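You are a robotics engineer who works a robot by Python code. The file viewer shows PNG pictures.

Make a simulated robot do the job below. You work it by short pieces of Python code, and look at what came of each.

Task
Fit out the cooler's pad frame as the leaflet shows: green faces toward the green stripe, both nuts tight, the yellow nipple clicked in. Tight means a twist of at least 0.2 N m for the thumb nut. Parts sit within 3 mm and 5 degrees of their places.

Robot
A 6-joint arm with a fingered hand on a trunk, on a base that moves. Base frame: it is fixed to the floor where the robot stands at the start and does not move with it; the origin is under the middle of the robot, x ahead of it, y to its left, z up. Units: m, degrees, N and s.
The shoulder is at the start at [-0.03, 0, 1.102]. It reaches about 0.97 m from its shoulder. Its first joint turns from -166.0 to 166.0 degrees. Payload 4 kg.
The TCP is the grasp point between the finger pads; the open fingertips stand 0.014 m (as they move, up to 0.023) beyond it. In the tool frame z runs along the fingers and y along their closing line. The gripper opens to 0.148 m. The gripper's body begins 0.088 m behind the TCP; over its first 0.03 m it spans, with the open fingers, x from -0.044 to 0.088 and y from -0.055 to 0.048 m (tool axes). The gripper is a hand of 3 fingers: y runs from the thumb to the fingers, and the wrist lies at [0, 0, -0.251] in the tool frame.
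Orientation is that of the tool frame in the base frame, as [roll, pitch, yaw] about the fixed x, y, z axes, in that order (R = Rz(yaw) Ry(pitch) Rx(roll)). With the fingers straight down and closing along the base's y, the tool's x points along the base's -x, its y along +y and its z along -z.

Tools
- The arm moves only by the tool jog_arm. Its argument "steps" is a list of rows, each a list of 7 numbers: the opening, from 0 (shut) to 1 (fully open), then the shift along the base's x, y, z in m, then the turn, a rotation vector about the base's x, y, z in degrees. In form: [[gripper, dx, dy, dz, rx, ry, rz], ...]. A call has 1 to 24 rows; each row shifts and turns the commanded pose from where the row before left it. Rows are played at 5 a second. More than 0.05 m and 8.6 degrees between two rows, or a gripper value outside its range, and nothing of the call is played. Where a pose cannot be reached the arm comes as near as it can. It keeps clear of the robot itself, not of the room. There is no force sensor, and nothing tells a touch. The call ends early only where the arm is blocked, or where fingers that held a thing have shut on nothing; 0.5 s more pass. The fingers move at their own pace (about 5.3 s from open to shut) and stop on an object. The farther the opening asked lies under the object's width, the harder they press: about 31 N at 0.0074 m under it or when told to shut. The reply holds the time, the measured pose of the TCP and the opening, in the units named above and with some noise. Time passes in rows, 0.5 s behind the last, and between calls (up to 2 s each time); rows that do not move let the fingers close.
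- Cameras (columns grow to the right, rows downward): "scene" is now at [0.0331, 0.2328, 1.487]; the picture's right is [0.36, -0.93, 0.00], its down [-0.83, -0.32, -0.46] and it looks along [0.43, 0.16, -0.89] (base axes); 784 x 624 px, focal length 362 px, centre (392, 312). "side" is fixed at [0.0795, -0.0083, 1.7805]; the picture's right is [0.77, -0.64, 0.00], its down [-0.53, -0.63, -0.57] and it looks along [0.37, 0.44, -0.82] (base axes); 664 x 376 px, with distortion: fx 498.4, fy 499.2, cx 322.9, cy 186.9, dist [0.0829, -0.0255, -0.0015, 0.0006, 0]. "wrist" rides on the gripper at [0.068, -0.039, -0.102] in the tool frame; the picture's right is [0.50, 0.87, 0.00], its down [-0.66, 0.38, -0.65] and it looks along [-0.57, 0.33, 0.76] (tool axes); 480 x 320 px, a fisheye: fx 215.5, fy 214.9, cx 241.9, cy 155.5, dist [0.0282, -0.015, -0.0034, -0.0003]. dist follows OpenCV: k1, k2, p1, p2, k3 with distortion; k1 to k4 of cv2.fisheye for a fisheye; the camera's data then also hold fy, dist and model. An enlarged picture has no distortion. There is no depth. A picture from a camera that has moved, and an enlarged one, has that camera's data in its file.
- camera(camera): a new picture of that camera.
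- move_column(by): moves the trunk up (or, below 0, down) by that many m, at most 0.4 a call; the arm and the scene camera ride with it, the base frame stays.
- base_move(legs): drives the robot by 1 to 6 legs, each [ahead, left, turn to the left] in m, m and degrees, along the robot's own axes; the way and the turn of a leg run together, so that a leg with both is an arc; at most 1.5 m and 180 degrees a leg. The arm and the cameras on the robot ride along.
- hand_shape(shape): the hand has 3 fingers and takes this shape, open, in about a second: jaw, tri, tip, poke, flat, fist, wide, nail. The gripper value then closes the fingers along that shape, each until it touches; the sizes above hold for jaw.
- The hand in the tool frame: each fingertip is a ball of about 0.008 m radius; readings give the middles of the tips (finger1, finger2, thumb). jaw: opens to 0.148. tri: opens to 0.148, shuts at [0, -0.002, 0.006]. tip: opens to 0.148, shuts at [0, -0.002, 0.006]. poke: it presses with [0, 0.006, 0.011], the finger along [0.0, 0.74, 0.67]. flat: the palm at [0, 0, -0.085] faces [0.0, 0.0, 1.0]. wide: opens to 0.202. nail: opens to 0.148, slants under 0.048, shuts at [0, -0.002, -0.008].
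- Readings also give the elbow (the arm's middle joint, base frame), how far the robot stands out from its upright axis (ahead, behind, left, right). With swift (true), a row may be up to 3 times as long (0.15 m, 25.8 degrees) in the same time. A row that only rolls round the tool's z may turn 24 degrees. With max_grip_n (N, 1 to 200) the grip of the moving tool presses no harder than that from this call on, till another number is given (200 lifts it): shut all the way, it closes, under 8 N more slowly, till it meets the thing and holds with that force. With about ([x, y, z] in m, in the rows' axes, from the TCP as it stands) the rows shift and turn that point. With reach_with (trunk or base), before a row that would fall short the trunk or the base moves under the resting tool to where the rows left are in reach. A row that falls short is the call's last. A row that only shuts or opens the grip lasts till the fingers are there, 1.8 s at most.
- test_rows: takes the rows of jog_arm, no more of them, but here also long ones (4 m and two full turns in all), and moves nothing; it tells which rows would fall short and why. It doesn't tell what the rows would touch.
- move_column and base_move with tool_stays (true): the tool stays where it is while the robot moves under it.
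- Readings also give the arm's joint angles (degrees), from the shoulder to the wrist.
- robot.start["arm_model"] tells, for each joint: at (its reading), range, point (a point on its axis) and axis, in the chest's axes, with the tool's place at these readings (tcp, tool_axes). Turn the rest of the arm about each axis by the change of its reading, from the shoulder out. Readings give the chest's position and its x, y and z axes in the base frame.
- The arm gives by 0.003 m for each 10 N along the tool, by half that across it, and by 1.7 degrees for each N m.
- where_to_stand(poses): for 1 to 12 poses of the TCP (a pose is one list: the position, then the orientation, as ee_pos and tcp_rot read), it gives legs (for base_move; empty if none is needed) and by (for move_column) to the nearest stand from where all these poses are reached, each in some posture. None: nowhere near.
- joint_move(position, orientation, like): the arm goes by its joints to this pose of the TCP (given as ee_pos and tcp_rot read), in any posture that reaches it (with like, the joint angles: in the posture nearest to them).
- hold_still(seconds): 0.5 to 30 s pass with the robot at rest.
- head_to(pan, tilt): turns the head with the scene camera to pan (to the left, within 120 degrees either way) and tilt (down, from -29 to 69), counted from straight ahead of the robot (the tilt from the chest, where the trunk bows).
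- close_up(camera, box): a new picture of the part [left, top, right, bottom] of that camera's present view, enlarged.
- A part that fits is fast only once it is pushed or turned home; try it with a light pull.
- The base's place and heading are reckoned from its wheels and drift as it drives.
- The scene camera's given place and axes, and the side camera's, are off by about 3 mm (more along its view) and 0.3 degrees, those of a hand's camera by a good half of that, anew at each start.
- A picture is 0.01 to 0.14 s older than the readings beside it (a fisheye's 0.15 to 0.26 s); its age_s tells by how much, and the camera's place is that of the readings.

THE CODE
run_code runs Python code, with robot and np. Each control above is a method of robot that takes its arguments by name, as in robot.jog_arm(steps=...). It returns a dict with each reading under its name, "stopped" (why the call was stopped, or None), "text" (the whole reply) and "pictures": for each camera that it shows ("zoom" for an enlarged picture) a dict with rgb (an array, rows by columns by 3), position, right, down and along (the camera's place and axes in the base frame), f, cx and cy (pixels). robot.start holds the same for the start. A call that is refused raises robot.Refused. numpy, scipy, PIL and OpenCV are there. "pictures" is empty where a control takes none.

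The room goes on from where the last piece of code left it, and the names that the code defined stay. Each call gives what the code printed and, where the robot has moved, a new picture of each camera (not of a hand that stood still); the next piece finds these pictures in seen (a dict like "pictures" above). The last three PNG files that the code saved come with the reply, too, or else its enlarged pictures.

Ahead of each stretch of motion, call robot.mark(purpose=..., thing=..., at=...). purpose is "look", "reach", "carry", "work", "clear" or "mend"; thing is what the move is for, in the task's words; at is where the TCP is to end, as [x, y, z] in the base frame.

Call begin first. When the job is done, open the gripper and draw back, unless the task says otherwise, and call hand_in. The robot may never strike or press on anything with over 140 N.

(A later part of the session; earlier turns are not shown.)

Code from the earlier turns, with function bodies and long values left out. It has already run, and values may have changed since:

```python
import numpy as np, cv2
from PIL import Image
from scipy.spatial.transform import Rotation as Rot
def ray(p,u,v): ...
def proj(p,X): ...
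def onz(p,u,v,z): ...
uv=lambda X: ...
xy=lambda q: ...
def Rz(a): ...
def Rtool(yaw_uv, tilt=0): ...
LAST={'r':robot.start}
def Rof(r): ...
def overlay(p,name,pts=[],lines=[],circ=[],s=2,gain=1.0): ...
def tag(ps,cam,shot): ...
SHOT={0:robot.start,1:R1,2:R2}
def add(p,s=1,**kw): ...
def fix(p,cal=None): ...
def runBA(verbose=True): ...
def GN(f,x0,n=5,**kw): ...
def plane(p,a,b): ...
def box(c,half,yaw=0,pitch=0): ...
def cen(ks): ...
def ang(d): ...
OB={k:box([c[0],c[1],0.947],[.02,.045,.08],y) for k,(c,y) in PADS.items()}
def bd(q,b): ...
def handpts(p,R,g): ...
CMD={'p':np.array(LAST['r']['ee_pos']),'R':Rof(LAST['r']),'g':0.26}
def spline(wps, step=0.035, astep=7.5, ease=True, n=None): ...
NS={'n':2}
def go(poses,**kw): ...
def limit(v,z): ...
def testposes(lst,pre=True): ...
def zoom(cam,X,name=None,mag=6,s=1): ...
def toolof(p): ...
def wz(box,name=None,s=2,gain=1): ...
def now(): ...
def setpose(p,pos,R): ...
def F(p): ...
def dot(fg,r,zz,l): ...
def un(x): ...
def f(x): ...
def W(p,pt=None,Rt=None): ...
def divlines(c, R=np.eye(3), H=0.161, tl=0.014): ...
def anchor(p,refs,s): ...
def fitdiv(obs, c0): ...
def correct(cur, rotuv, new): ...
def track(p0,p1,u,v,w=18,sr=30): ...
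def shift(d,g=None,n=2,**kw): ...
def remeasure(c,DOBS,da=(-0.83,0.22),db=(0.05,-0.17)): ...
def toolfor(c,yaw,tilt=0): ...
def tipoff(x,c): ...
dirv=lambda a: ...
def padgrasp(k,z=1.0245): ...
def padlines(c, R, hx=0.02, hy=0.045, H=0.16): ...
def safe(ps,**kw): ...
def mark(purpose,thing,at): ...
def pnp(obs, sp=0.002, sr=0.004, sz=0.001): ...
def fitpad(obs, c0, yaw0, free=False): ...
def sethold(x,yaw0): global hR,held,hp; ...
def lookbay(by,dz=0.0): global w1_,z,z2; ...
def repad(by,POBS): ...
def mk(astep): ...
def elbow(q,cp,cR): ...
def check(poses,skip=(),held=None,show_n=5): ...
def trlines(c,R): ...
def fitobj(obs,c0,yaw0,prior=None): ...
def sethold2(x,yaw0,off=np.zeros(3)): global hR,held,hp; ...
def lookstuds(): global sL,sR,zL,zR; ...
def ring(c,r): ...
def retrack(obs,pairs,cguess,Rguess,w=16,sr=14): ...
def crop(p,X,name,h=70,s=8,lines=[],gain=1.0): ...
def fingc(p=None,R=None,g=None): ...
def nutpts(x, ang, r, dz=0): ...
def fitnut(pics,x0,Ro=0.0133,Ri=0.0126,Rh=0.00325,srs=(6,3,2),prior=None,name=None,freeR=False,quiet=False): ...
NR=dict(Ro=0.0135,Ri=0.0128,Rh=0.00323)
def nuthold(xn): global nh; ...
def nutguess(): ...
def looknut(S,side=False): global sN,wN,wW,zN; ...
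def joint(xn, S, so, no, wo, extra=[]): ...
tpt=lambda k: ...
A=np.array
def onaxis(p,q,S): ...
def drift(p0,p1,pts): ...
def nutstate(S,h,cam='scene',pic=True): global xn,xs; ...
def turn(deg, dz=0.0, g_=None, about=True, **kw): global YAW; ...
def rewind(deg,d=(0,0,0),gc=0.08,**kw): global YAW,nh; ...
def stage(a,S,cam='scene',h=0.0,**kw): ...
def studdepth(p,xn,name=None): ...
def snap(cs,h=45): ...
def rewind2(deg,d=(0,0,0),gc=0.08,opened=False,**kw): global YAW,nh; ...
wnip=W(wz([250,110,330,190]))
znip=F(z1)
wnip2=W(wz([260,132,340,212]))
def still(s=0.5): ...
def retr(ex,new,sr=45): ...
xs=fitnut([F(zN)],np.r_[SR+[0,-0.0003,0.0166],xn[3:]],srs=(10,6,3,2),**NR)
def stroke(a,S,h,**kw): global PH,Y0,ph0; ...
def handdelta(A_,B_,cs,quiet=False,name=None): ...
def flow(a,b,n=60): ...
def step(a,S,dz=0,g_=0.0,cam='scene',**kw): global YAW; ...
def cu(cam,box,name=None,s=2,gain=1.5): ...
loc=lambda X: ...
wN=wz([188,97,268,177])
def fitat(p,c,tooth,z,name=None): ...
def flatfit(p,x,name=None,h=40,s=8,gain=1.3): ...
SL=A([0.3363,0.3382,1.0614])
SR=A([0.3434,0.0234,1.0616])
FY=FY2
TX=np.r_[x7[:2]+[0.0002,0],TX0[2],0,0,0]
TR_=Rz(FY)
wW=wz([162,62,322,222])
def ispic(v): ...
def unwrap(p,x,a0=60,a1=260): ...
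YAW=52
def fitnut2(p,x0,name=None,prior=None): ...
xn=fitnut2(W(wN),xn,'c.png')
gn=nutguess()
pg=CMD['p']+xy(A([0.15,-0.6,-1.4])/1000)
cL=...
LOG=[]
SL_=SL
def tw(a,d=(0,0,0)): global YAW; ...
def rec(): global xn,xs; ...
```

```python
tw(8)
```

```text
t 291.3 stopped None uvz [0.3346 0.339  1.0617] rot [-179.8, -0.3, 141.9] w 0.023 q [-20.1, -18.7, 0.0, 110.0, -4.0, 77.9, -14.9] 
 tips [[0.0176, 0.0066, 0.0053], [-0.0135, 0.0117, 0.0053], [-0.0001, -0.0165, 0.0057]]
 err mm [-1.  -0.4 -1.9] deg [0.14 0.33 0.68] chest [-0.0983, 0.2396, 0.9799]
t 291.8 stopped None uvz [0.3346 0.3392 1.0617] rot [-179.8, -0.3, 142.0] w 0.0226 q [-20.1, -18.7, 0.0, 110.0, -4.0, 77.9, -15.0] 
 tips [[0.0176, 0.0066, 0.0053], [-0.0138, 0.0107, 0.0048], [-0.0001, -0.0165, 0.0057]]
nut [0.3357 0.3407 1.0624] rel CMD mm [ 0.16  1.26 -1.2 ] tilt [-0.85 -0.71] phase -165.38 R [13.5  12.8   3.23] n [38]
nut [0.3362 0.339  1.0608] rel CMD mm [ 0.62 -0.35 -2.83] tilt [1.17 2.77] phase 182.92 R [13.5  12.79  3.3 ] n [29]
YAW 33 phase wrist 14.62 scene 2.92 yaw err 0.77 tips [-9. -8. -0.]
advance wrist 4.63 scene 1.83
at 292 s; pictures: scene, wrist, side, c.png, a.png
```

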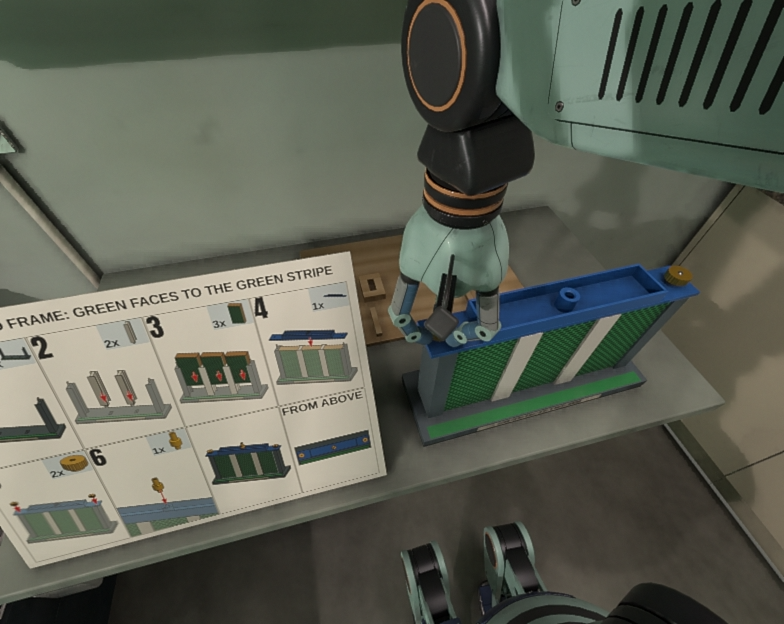

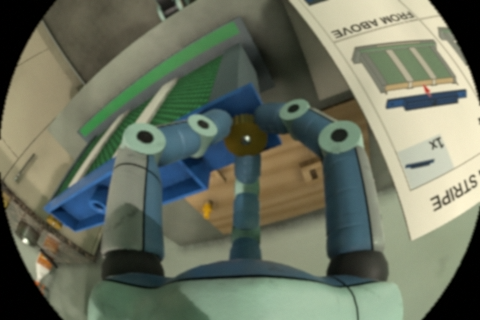

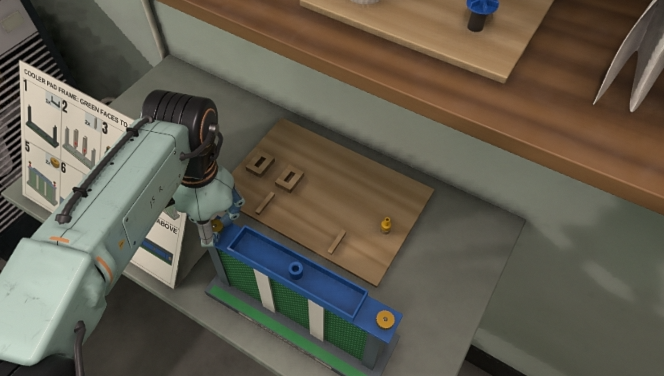

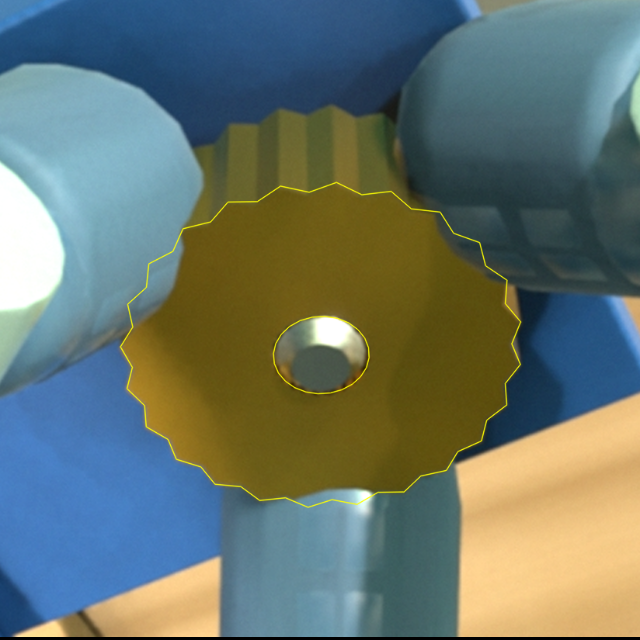

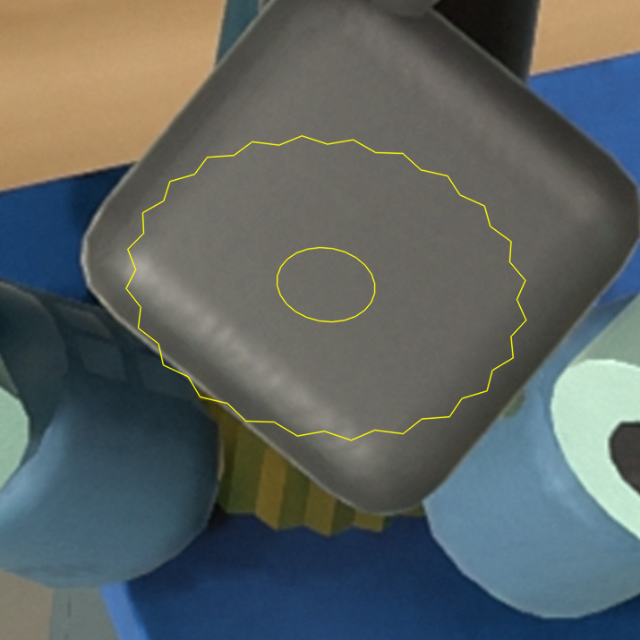

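```python
def raycast(o,d):
    o,d=uv(o),uv(d); best=(9,None)
    for k,(c,h,Rb) in OB.items():
        if k in('shelf','nip'): continue
        oo=Rb.T@(o-c); dd=Rb.T@d; t1=(-h-oo)/dd; t2=(h-oo)/dd; tn=np.minimum(t1,t2).max(); tf=np.maximum(t1,t2).min()
        if tn<tf and 0<tn<best[0]: best=(tn,k)
    if best[1] is None and d[2]<0:
        s=(0.865-o[2])/d[2]; X=o+s*d
        if 0.25<X[0]<0.76 and -0.02<X[1]<0.4: best=(s,'table')
    return best
def lagvis(La,Lb,name=None):
    pa=(La['p'],La['R']); pb=(Lb['p'],Lb['R']); H=[(X,r) for X,r in handpts(*pa,0.13)[:-1]]; Hb=[(X,r) for X,r in handpts(*pb,0.13)[:-1]]; ob=[]
    G=lambda p:cv2.GaussianBlur(cv2.cvtColor(p['rgb'],cv2.COLOR_RGB2GRAY).astype('f4'),(0,0),1.2)
    wbs=[(b,W(b,*pb),G(b)) for b in Lb['sn']]
    def free(o,d,H): return min(np.linalg.norm(np.cross(X-o,d))-r if (X-o)@d>0 else 1 for X,r in H)>0.005
    for a in La['sn']:
        wa=W(a,*pa); ga=G(a); m=np.zeros(ga.shape,'uint8'); m[30:-30,30:-30]=1
        f0=cv2.goodFeaturesToTrack(ga,16,0.05,25,mask=m,blockSize=9)
        if f0 is None: continue
        for q in f0[:,0]+0.5:
            o,d=ray(wa,*q); d=d/np.linalg.norm(d); s,k=raycast(o,d)
            if k in (None,'wall','nutL') or not free(o,d,H): continue
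            X=o+s*d
            for b,wb,gb in wbs:
                if (X-wb['position'])@A(wb['along'])<=0: continue
                qb=proj(wb,X)[0]; db=X-wb['position']; db/=np.linalg.norm(db)
                if qb.min()<50 or qb.max()>430 or not free(A(wb['position']),db,Hb): continue
                nrm=xy(OB['leaflet'][2][:,0]) if k=='leaflet' else A([0,0,1.])
                def back(qq):
                    o2,d2=ray(wb,*qq); return proj(wa,o2+d2*((X-o2)@nrm)/(d2@nrm))[0]
                J=np.c_[back(qb+[1,0])-back(qb),back(qb+[0,1])-back(qb)]; w=14; sr=32
                M=np.c_[J,q-0.5-J@[w,w]]; tpl=cv2.warpAffine(ga,M,(2*w+1,2*w+1),flags=cv2.INTER_CUBIC|cv2.WARP_INVERSE_MAP)
                s_=cv2.getRectSubPix(gb,(2*(w+sr)+1,)*2,(float(qb[0]-.5),float(qb[1]-.5))); mm=cv2.matchTemplate(s_,tpl,cv2.TM_CCOEFF_NORMED)
                j,i=np.unravel_index(mm[1:-1,1:-1].argmax(),(2*sr-1,)*2); j+=1;i+=1; sub=lambda a,b,c:0.5*(a-c)/(a-2*b+c-1e-9)
                if mm[j,i]>0.95: ob.append((b,X,qb+[i-sr+sub(*mm[j,i-1:i+2]),j-sr+sub(*mm[j-1:j+2,i])],k))
                break
    def f(x): return np.concatenate([(proj(W(b,pb[0]+xy(x[:3]),Rot.from_rotvec(xy(x[3:])).as_matrix()@pb[1]),X)[0]-q) for b,X,q,k in ob])
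    x=np.zeros(6); w=1
    for i in range(8):
        x=GN(lambda x:np.r_[f(x)*w,x[:3]/0.005],x,n=1).x; w=1/np.sqrt(1+(f(x)/0.4)**2)
    from collections import Counter
    print('yaw',La['yaw'],'->',Lb['yaw'],'off mm',(x[:3]*1000).round(2),'deg',np.degrees(x[3:]).round(3),'mad',np.median(abs(f(x))).round(2),Counter(k for *_,k in ob)); return x
lagvis(LOG[0],LOG[1]); lagvis(LOG[1],LOG[2]); lagvis(LOG[0],LOG[2]);
```

```text
yaw 52 -> 41 off mm [ 0.73 -0.89 -0.01] deg [ 0.119 -0.077  0.402] mad 0.16 Counter({'leaflet': 30, 'table': 4, 'hold2': 4, 'pL': 3, 'plate': 2, 'nutR': 2, 'e1': 1, 'tray': 1, 'tbox': 1})
yaw 41 -> 33 off mm [-0.08  0.02 -0.08] deg [0.097 0.038 0.441] mad 0.14 Counter({'leaflet': 29, 'pL': 4, 'tray': 4, 'nutR': 3, 'hold2': 2, 'tbox': 2, 'pR': 1})
yaw 52 -> 33 off mm [ 0.46 -0.89 -0.01] deg [ 0.197 -0.073  0.792] mad 0.15 Counter({'leaflet': 18, 'hold2': 1, 'tbox': 1, 'plate': 1, 'nutR': 1})
at 292 s; pictures: none, as the robot has not moved
```

```python
tw(8); lagvis(LOG[2],LOG[3]); lagvis(LOG[1],LOG[3]);
```

```text
t 292.5 stopped None uvz [0.3338 0.3395 1.0617] rot [-179.7, -0.3, 133.8] w 0.0227 q [-20.1, -18.7, 0.0, 109.9, -3.9, 78.0, -6.8] 
 tips [[0.0175, 0.0059, 0.0045], [-0.0138, 0.0107, 0.0048], [-0.0001, -0.0165, 0.0057]]
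 err mm [-1.7  0.1 -1.9] deg [0.14 0.4  0.58] chest [-0.0982, 0.2396, 0.9799]
t 293.0 stopped None uvz [0.3339 0.3397 1.0617] rot [-179.6, -0.3, 133.8] w 0.0227 q [-20.1, -18.7, 0.0, 109.9, -3.9, 78.0, -6.9] 
 tips [[0.0174, 0.0071, 0.0056], [-0.0138, 0.01, 0.0045], [-0.0001, -0.0165, 0.0057]]
nut [0.336  0.3403 1.0623] rel CMD mm [ 0.42  0.86 -1.34] tilt [-0.55 -0.72] phase -158.74 R [13.5  12.8   3.25] n [42]
nut [0.3355 0.3389 1.0611] rel CMD mm [-0.09 -0.45 -2.46] tilt [-1.69  1.45] phase 187.07 R [13.5  12.81  3.24] n [31]
YAW 25 phase wrist 6.26 scene 7.07 yaw err 0.57 tips [-8. -6. -0.]
advance wrist 8.35 scene 10.85
yaw 33 -> 25 off mm [-0.03  0.35  0.12] deg [ 0.095  0.098 -0.002] mad 0.14 Counter({'leaflet': 32, 'table': 2, 'tbox': 1, 'plate': 1})
yaw 41 -> 25 off mm [-0.83  0.42  0.32] deg [0.123 0.007 0.19 ] mad 0.11 Counter({'leaflet': 21, 'tbox': 2, 'nutR': 1})
at 293 s; pictures: scene, wrist, side, c.png, a.png
```

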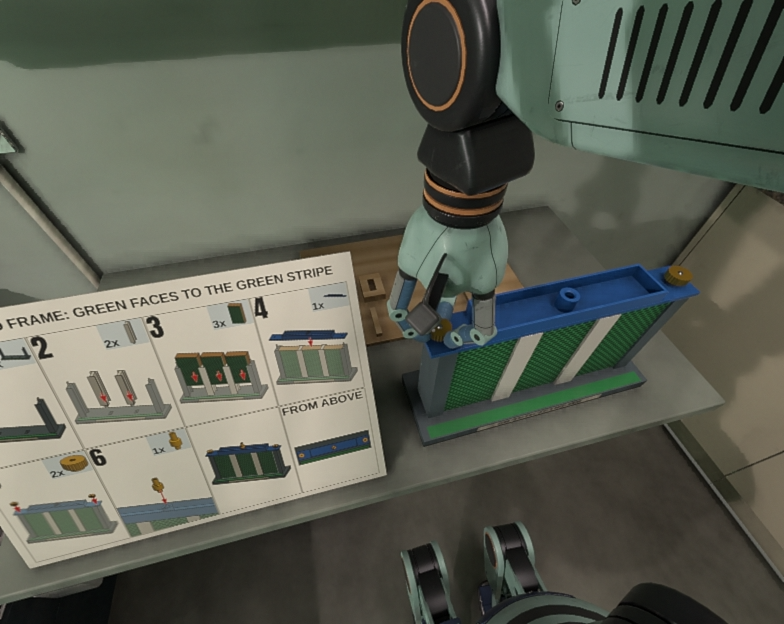

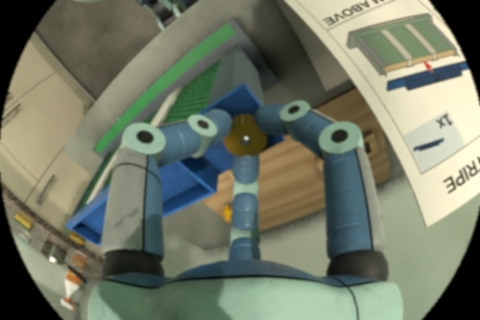

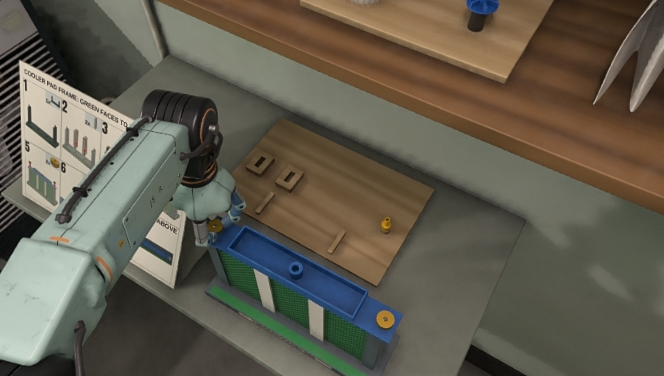

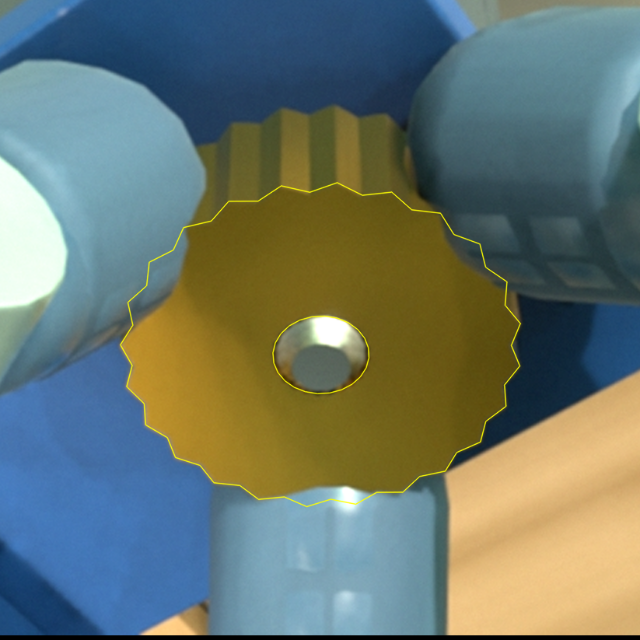

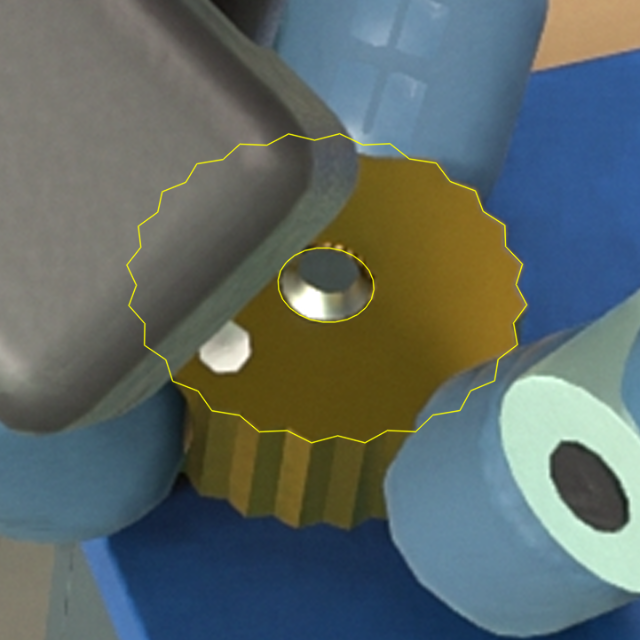

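```python
tw(12); lagvis(LOG[3],LOG[4]);
```

```text
time: 294.4
ee_pos: [0.2146, 0.4177, 1.0651]
tcp_rot: [-179.9, 0.3, 120.9]
grip_width: 0.0138
shape: jaw
fingertips: [[-0.0032, 0.0041, -0.0038], [-0.0164, 0.0042, 0.0063], [0.0, -0.0149, 0.0049]]
joint angles: [-19.4, -19.2, 0.0, 109.7, -4.4, 78.5, 5.4]
elbow: [-0.0662, 0.22, 1.3492]
joints allow a turn about the tool's z of: [160.0, -170.0]
trunk travel left (down, up): [-0.124, 0.193]
robot x, y, heading: [-0.0335, 0.2588, 16.4]
stands out: [0.335, 0.317, 0.345, 0.26]
chest position: [-0.0983, 0.2392, 0.9803]
chest axes: [[0.9385, 0.2772, -0.2056], [-0.2828, 0.9592, 0.0023], [0.1979, 0.0561, 0.9786]]
head pan, tilt: [-12.1, 50.0]
stopped in row 2: the held thing left the tool; the commanded pose is now the measured one
t 294.4 stopped stopped in row 2: the held thing left the tool; the commanded pose is now the measured one uvz [0.3345 0.3296 1.0651] rot [-179.9, 0.3, 120.9] w 0.0138 q [-19.4, -19.2, 0.0, 109.7, -4.4, 78.5, 5.4] 
 tips [[-0.0032, 0.0041, -0.0038], [-0.0164, 0.0042, 0.0063], [0.0, -0.0149, 0.0049]]
 err mm [-1.1 -9.8  1.5] deg [-0.31  0.03 -0.33] chest [-0.0983, 0.2392, 0.9803]
t 295.1 stopped None uvz [0.3353 0.328  1.0676] rot [180.0, 0.4, 121.0] w 0.0134 q [-19.3, -19.2, 0.0, 109.4, -4.5, 78.7, 5.3] 
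 tips [[0.0031, 0.0054, -0.0003], [-0.0104, 0.0081, 0.0064], [-0.0005, -0.0146, 0.0059]]
nut [0.333  0.3427 1.0675] rel CMD mm [-2.52  3.31  3.94] tilt [-2.    0.88] phase -151.31 R [13.5  12.81  3.16] n [27]
nut [0.3365 0.3385 1.0599] rel CMD mm [ 0.9  -0.94 -3.68] tilt [ 0.32 -3.48] phase 196.29 R [13.5  12.8   3.17] n [18]
YAW 13 phase wrist 13.69 scene 1.29 yaw err -0.23 tips [30. -8. -2.]
advance wrist 7.57 scene 5.78
Traceback (most recent call last):
  File "code174", line 40, in lagvis
    x=GN(lambda x:np.r_[f(x)*w,x[:3]/0.005],x,n=1).x; w=1/np.sqrt(1+(f(x)/0.4)**2)
      ~~^^^^^^^^^^^^^^^^^^^^^^^^^^^^^^^^^^^^^^^^^^
  File "code22", line 6, in GN
    r=f(x); J=np.array([(f(x+1e-6*e)-r)/1e-6 for e in np.eye(len(x))]).T
  File "code174", line 40, in <lambda>
    x=GN(lambda x:np.r_[f(x)*w,x[:3]/0.005],x,n=1).x; w=1/np.sqrt(1+(f(x)/0.4)**2)
                        ~^^^
  File "code174", line 37, in f
    def f(x): return np.concatenate([(proj(W(b,pb[0]+xy(x[:3]),Rot.from_rotvec(xy(x[3:])).as_matrix()@pb[1]),X)[0]-q) for b,X,q,k in ob])
                     ~~~~~~~~~~~~~~^^^^^^^^^^^^^^^^^^^^^^^^^^^^^^^^^^^^^^^^^^^^^^^^^^^^^^^^^^^^^^^^^^^^^^^^^^^^^^^^^^^^^^^^^^^^^^^^^^^^^^
ValueError: need at least one array to concatenate
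at 295 s; pictures: scene, wrist, side, c.png, a.png
```

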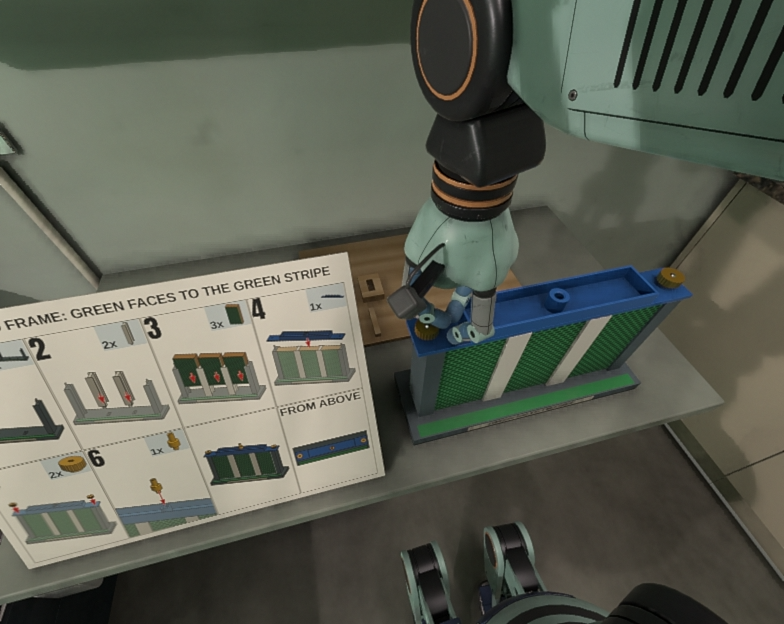

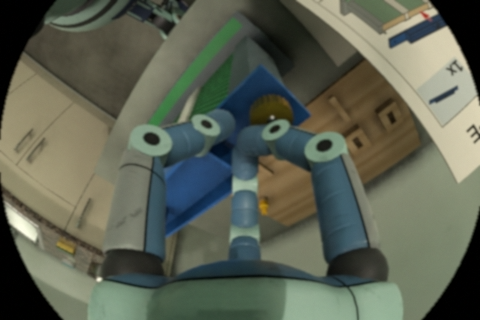

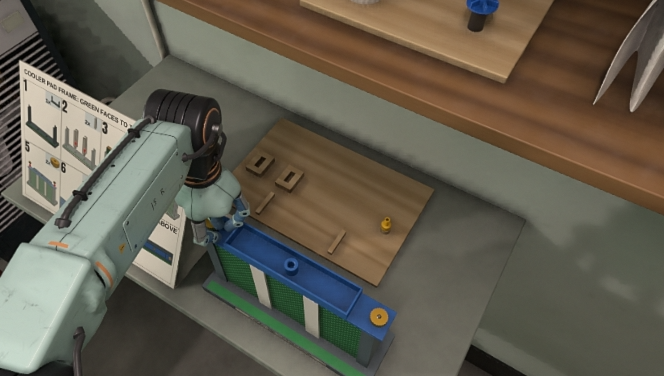

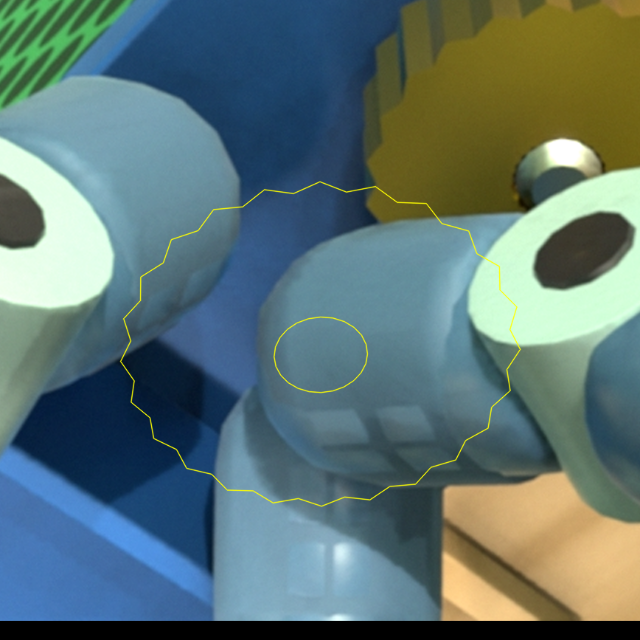

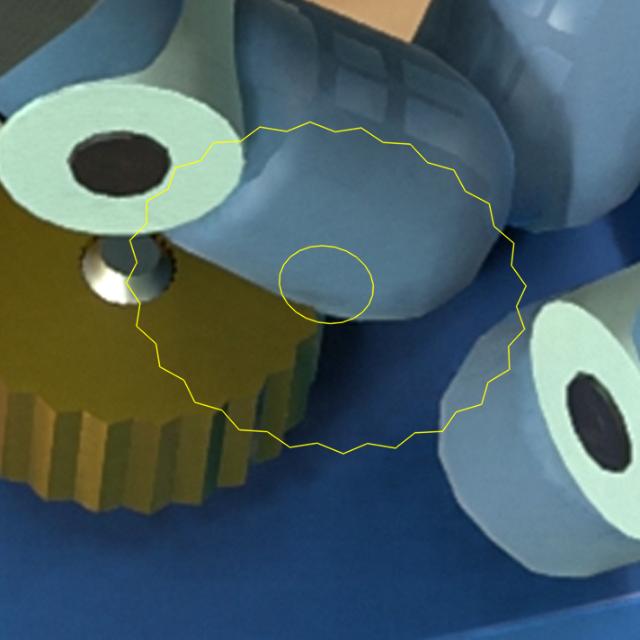

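```python
r=SHOT[NS['n']-1]; print(r['time'])
CMD.update(p=A(r['ee_pos']),R=Rof(r),g=0.10); YAW=r['tcp_rot'][2]-108.23
c1=cu('scene',[330,230,570,480],'a.png',s=1.5,gain=1.3)
c2=cu('side',[130,160,330,330],'b.png',s=2,gain=1.3)
c3=wz([142,30,342,230],'c.png',s=2,gain=1.3)
```

```text
294.4
at 295 s; pictures: a.png, b.png, c.png
```

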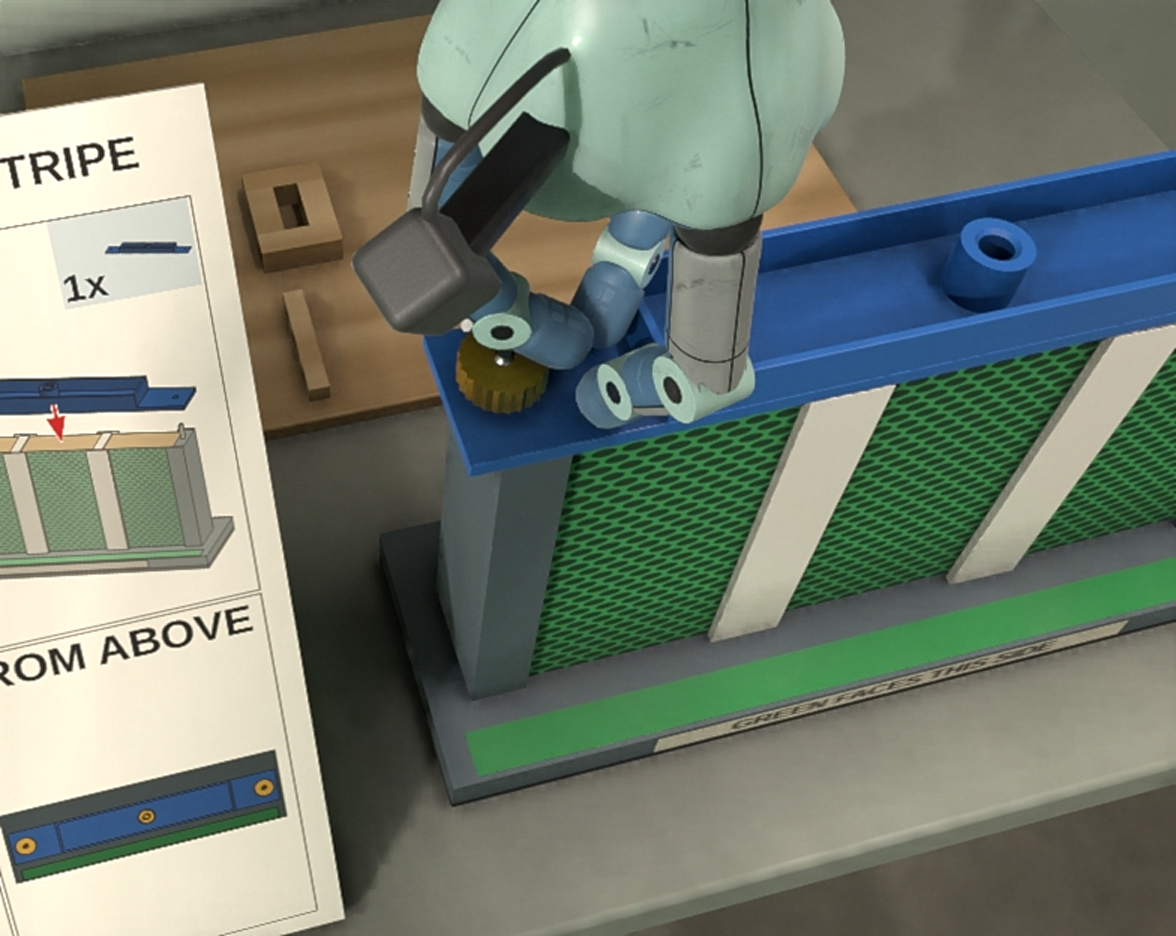

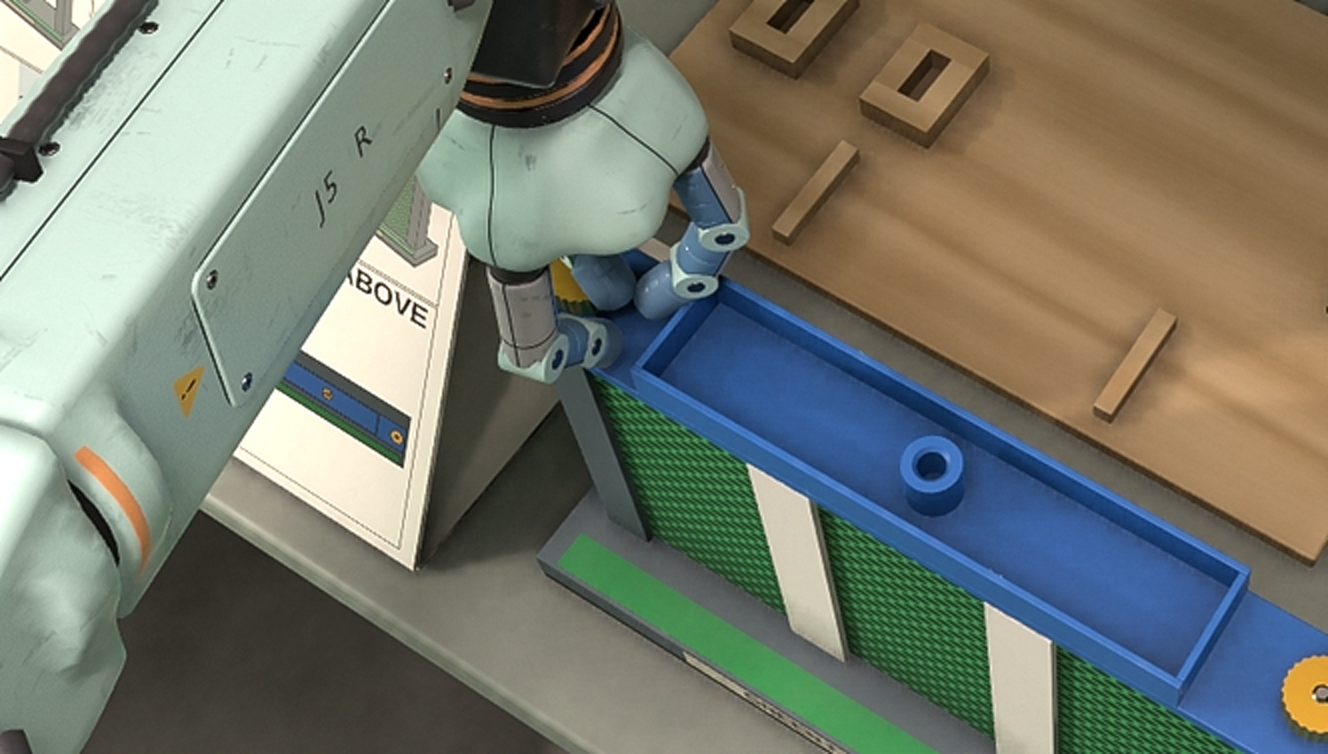

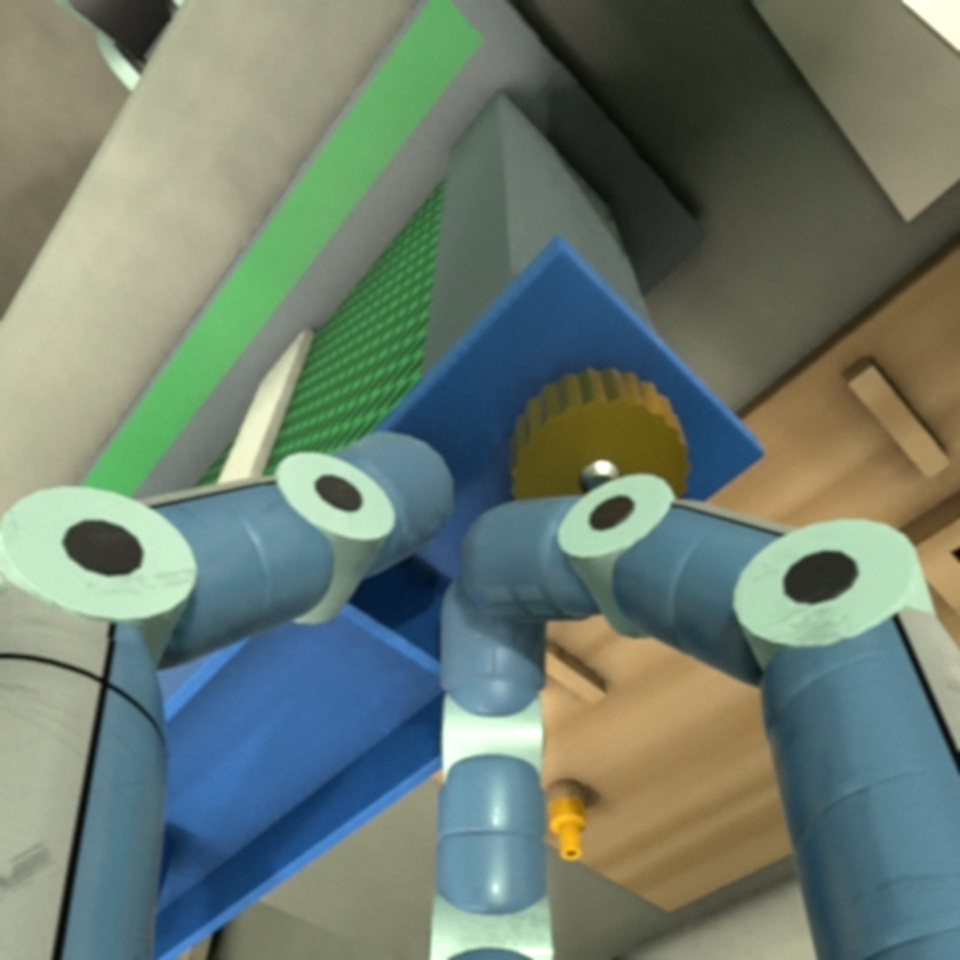

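```python
c=uv(CMD['p']); tgt=c+[0,0,0.034]
mark('mend','left thumb nut',tgt)
YAW=13
ps=[(xy(c+[0,0,0.006]),Rtool(13),0.10),(xy(c+[0,0,0.016]),Rtool(13),0.10),(xy(c+[0,0,0.027]),Rtool(13),0.10),(xy(tgt),Rtool(13),0.2)]
r=go(ps); still(0.5)
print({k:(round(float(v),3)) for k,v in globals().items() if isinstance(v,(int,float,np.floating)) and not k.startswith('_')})
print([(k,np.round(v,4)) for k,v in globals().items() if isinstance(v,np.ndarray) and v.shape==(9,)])
```

```text
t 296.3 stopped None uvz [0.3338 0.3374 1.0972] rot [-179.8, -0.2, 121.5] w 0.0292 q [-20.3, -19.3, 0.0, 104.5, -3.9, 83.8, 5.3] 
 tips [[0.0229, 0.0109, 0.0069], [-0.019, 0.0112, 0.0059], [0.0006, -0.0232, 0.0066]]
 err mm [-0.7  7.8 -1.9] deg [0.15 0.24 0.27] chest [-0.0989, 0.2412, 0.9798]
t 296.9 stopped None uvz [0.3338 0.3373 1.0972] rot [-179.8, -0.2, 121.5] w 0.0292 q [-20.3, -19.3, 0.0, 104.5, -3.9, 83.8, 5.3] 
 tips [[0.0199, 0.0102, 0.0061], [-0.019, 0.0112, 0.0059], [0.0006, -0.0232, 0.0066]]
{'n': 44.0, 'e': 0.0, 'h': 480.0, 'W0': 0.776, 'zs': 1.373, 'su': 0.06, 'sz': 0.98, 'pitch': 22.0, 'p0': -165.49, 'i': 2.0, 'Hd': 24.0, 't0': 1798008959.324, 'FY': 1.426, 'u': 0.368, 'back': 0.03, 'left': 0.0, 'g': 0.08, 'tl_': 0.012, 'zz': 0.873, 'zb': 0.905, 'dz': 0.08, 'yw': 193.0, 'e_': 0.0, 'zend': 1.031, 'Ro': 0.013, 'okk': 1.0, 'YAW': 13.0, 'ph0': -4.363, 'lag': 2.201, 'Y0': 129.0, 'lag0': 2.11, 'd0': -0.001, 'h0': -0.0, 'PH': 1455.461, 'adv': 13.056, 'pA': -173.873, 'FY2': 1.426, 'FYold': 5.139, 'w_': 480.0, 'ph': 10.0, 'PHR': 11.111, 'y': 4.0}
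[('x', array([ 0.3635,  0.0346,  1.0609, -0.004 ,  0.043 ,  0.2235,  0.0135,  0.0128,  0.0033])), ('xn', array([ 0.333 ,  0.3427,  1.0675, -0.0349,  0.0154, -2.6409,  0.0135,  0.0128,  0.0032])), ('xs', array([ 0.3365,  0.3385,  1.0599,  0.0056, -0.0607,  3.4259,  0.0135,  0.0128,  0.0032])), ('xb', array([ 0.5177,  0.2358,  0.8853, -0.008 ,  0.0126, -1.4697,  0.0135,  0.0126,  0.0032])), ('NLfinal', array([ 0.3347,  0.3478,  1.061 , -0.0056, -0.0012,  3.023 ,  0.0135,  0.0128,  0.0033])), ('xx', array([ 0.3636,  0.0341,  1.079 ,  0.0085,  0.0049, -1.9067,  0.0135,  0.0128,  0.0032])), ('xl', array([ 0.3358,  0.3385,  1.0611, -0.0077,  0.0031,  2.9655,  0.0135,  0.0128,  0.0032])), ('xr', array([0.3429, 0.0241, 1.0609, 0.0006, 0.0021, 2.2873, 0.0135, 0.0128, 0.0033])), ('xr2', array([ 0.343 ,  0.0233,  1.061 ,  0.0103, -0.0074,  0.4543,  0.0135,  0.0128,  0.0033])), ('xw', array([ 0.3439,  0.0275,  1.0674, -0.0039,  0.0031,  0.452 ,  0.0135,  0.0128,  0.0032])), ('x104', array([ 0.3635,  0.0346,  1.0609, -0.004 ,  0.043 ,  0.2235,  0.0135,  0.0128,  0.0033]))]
at 297 s; pictures: scene, wrist, side
```

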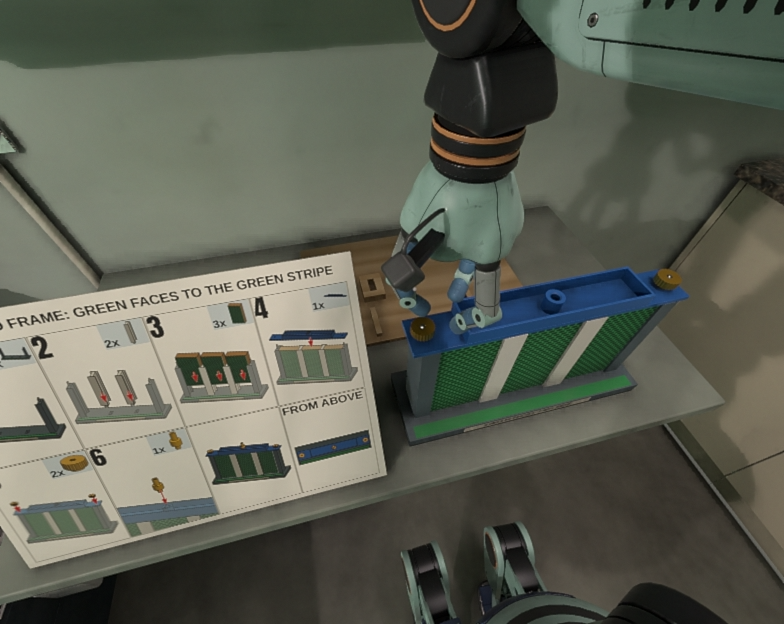

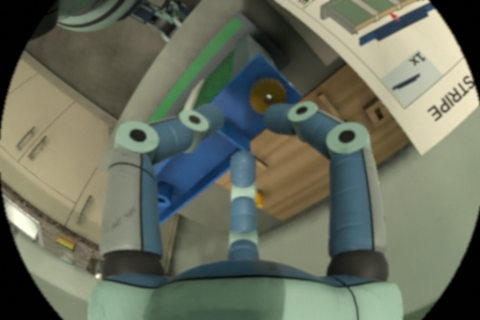

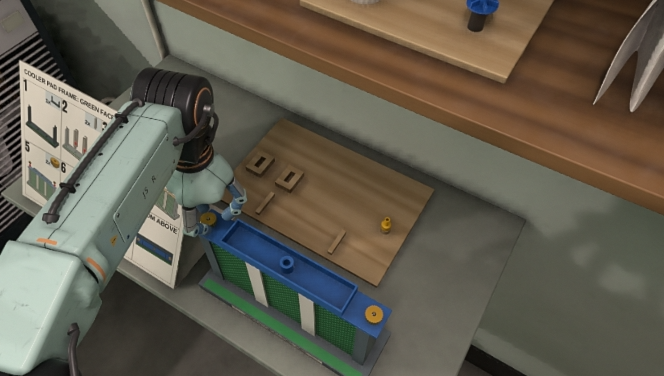

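```python
r=LAST['r']; CMD.update(p=A(r['ee_pos'])+xy(A([0.001,0,0.0018])),R=Rtool(13.2)); YAW=13.2
pc=dict(robot.camera(camera='scene')['pictures']['scene']); pc['cam']='scene'; pc=F(pc)
gL=uv(onz(pc,423,327,1.0608)); gR=uv(onz(pc,669,276,1.0608)); print(gL,gR)
zL=zoom('scene',[xy(gL)]); zR=zoom('scene',[xy(gR)]); sL=zoom('side',[xy(gL)]); sR=zoom('side',[xy(gR)])
pr=lambda x:[(x[2]-1.0608)/0.001]
out={}
for nm,p_,g_ in (('zL',zL,gL),('zR',zR,gR),('sL',sL,gL),('sR',sR,gR)):
    x=fitnut([F(p_)],np.r_[g_,0,0,0],srs=(14,8,4),prior=pr,quiet=True,**NR); print(nm,end=' '); out[nm]=fitnut2(F(p_),x,nm+'.png',prior=pr)
for a,b in (('zL','zR'),('sL','sR')):
    d=out[a][:2]-out[b][:2]; fy=np.degrees(np.arctan2(-d[0],d[1])); print('frame yaw',fy,'len',np.linalg.norm(d),'rel phases',(np.degrees(out[a][5])-fy)%15,(np.degrees(out[b][5])-fy)%15)
Image.fromarray(np.vstack([np.hstack([np.array(Image.open(n+'.png')) for n in pr_]) for pr_ in (('zL','zR'),('sL','sR'))])).save('a.png')
import os
for n in out: os.remove(n+'.png')
```

```text
[0.3394 0.3568 1.0608] [0.3418 0.0419 1.0608]
zL nut [0.3404 0.3565 1.061 ] rel CMD mm [  5.53  19.16 -37.95] tilt [-1.1  -0.04] phase 21.35 R [13.5  12.82  3.28] n [38]
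zR nut [0.3408 0.0419 1.061 ] rel CMD mm [   5.98 -295.4   -38.02] tilt [-0.12 -0.06] phase -5.0 R [13.5  12.82  3.24] n [59]
sL nut [0.3407 0.3559 1.0609] rel CMD mm [  5.86  18.61 -38.05] tilt [-0.26 -0.76] phase 21.37 R [13.5  12.84  3.25] n [57]
sR nut [0.341  0.0412 1.061 ] rel CMD mm [   6.12 -296.14  -38.03] tilt [-0.05 -0.55] phase 9.8 R [13.5  12.85  3.24] n [71]
frame yaw 0.08210430467283598 len 0.31456363475996807 rel phases 6.269447299048046 9.918953092355476
frame yaw 0.04774591324556401 len 0.3147520852492906 rel phases 6.323080994329114 9.751650867725287
at 297 s; pictures: a.png
```

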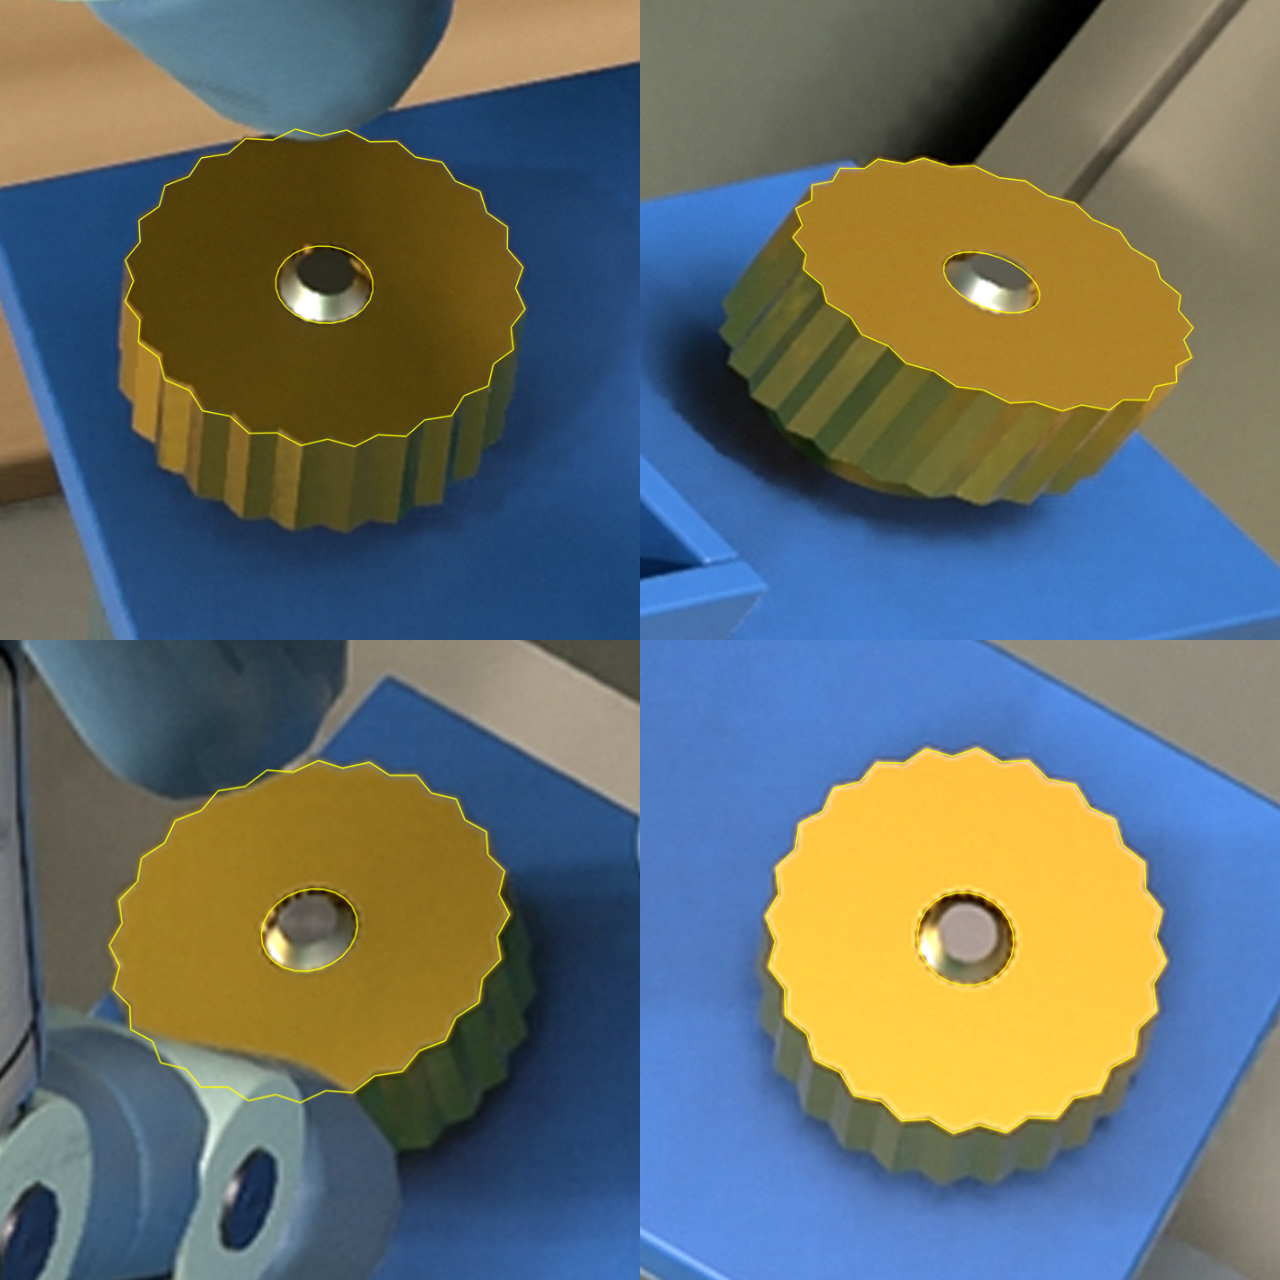

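```python
print([(k,SHOT[k]['stopped']) for k in sorted(SHOT) if SHOT[k].get('stopped')])
print(TX,TR_)
oL,oR=A([0.3358,0.3386,0]),A([0.3429,0.0239,0]); nL,nR=A([*out['zL'][:2],0]),A([*out['zR'][:2],0])
ang_=lambda d:np.degrees(np.arctan2(-d[0],d[1])); dA=ang_(nL-nR)-ang_(oL-oR); D=Rz(dA); mv=lambda X:D@(A(X)-(oL+oR)/2)+(nL+nR)/2
for k in ('postL','postR','studL','studR','e1','e2','pM','pR','pL','plate','tbox','boss','nutL','nutR'):
    c_,h_,R_=OB[k]; OB[k]=(mv(c_),h_,D@R_)
SL=mv(SL); SR=mv(SR); FY+=dA; BOSS=mv([0.3403,0.1799,1.0654]); print(dA,SL,SR,FY,BOSS)
l6=cu('scene',[85,410,305,550],'a.png',s=1.6,gain=1.0)
NIP=A([0.5863,0.1276,0.9102])
sNp=zoom('side',[xy(NIP-[0,0,0.02])]); sB=zoom('side',[xy(BOSS)]); zB=zoom('scene',[xy(BOSS)])
ims=[cv2.resize(crop(F(p_),xy(X),None,h=90,s=4,lines=ln,gain=1.4),(600,600)) for p_,X,ln in ((sNp,NIP-[0,0,0.02],[ring(NIP,0.0055)]),(znip,NIP-[0,0,0.02],[ring(NIP,0.0055)]),(sB,BOSS,[ring(BOSS,0.011)]),(zB,BOSS,[ring(BOSS,0.011)]))]
Image.fromarray(np.vstack([np.hstack(ims[:2]),np.hstack(ims[2:])])).save('b.png')
Image.fromarray(np.hstack([cv2.resize(q['rgb'],(700,700)) for q in (wnip,wnip2)])).save('c.png')
```

```text
[(120, 'stopped in row 2: the held thing left the tool; the commanded pose is now the measured one'), (150, 'stopped in row 2: the held thing left the tool; the commanded pose is now the measured one')]
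[0.3402 0.18   1.0392 0.     0.     0.    ] [[ 0.9997 -0.0249  0.    ]
 [ 0.0249  0.9997  0.    ]
 [ 0.      0.      1.    ]]
-1.210336223912695 [0.3409 0.3562 1.0614] [0.3413 0.0413 1.0616] 0.2155653763280756 [0.3415 0.1978 1.0654]
at 297 s; pictures: a.png, b.png, c.png
```

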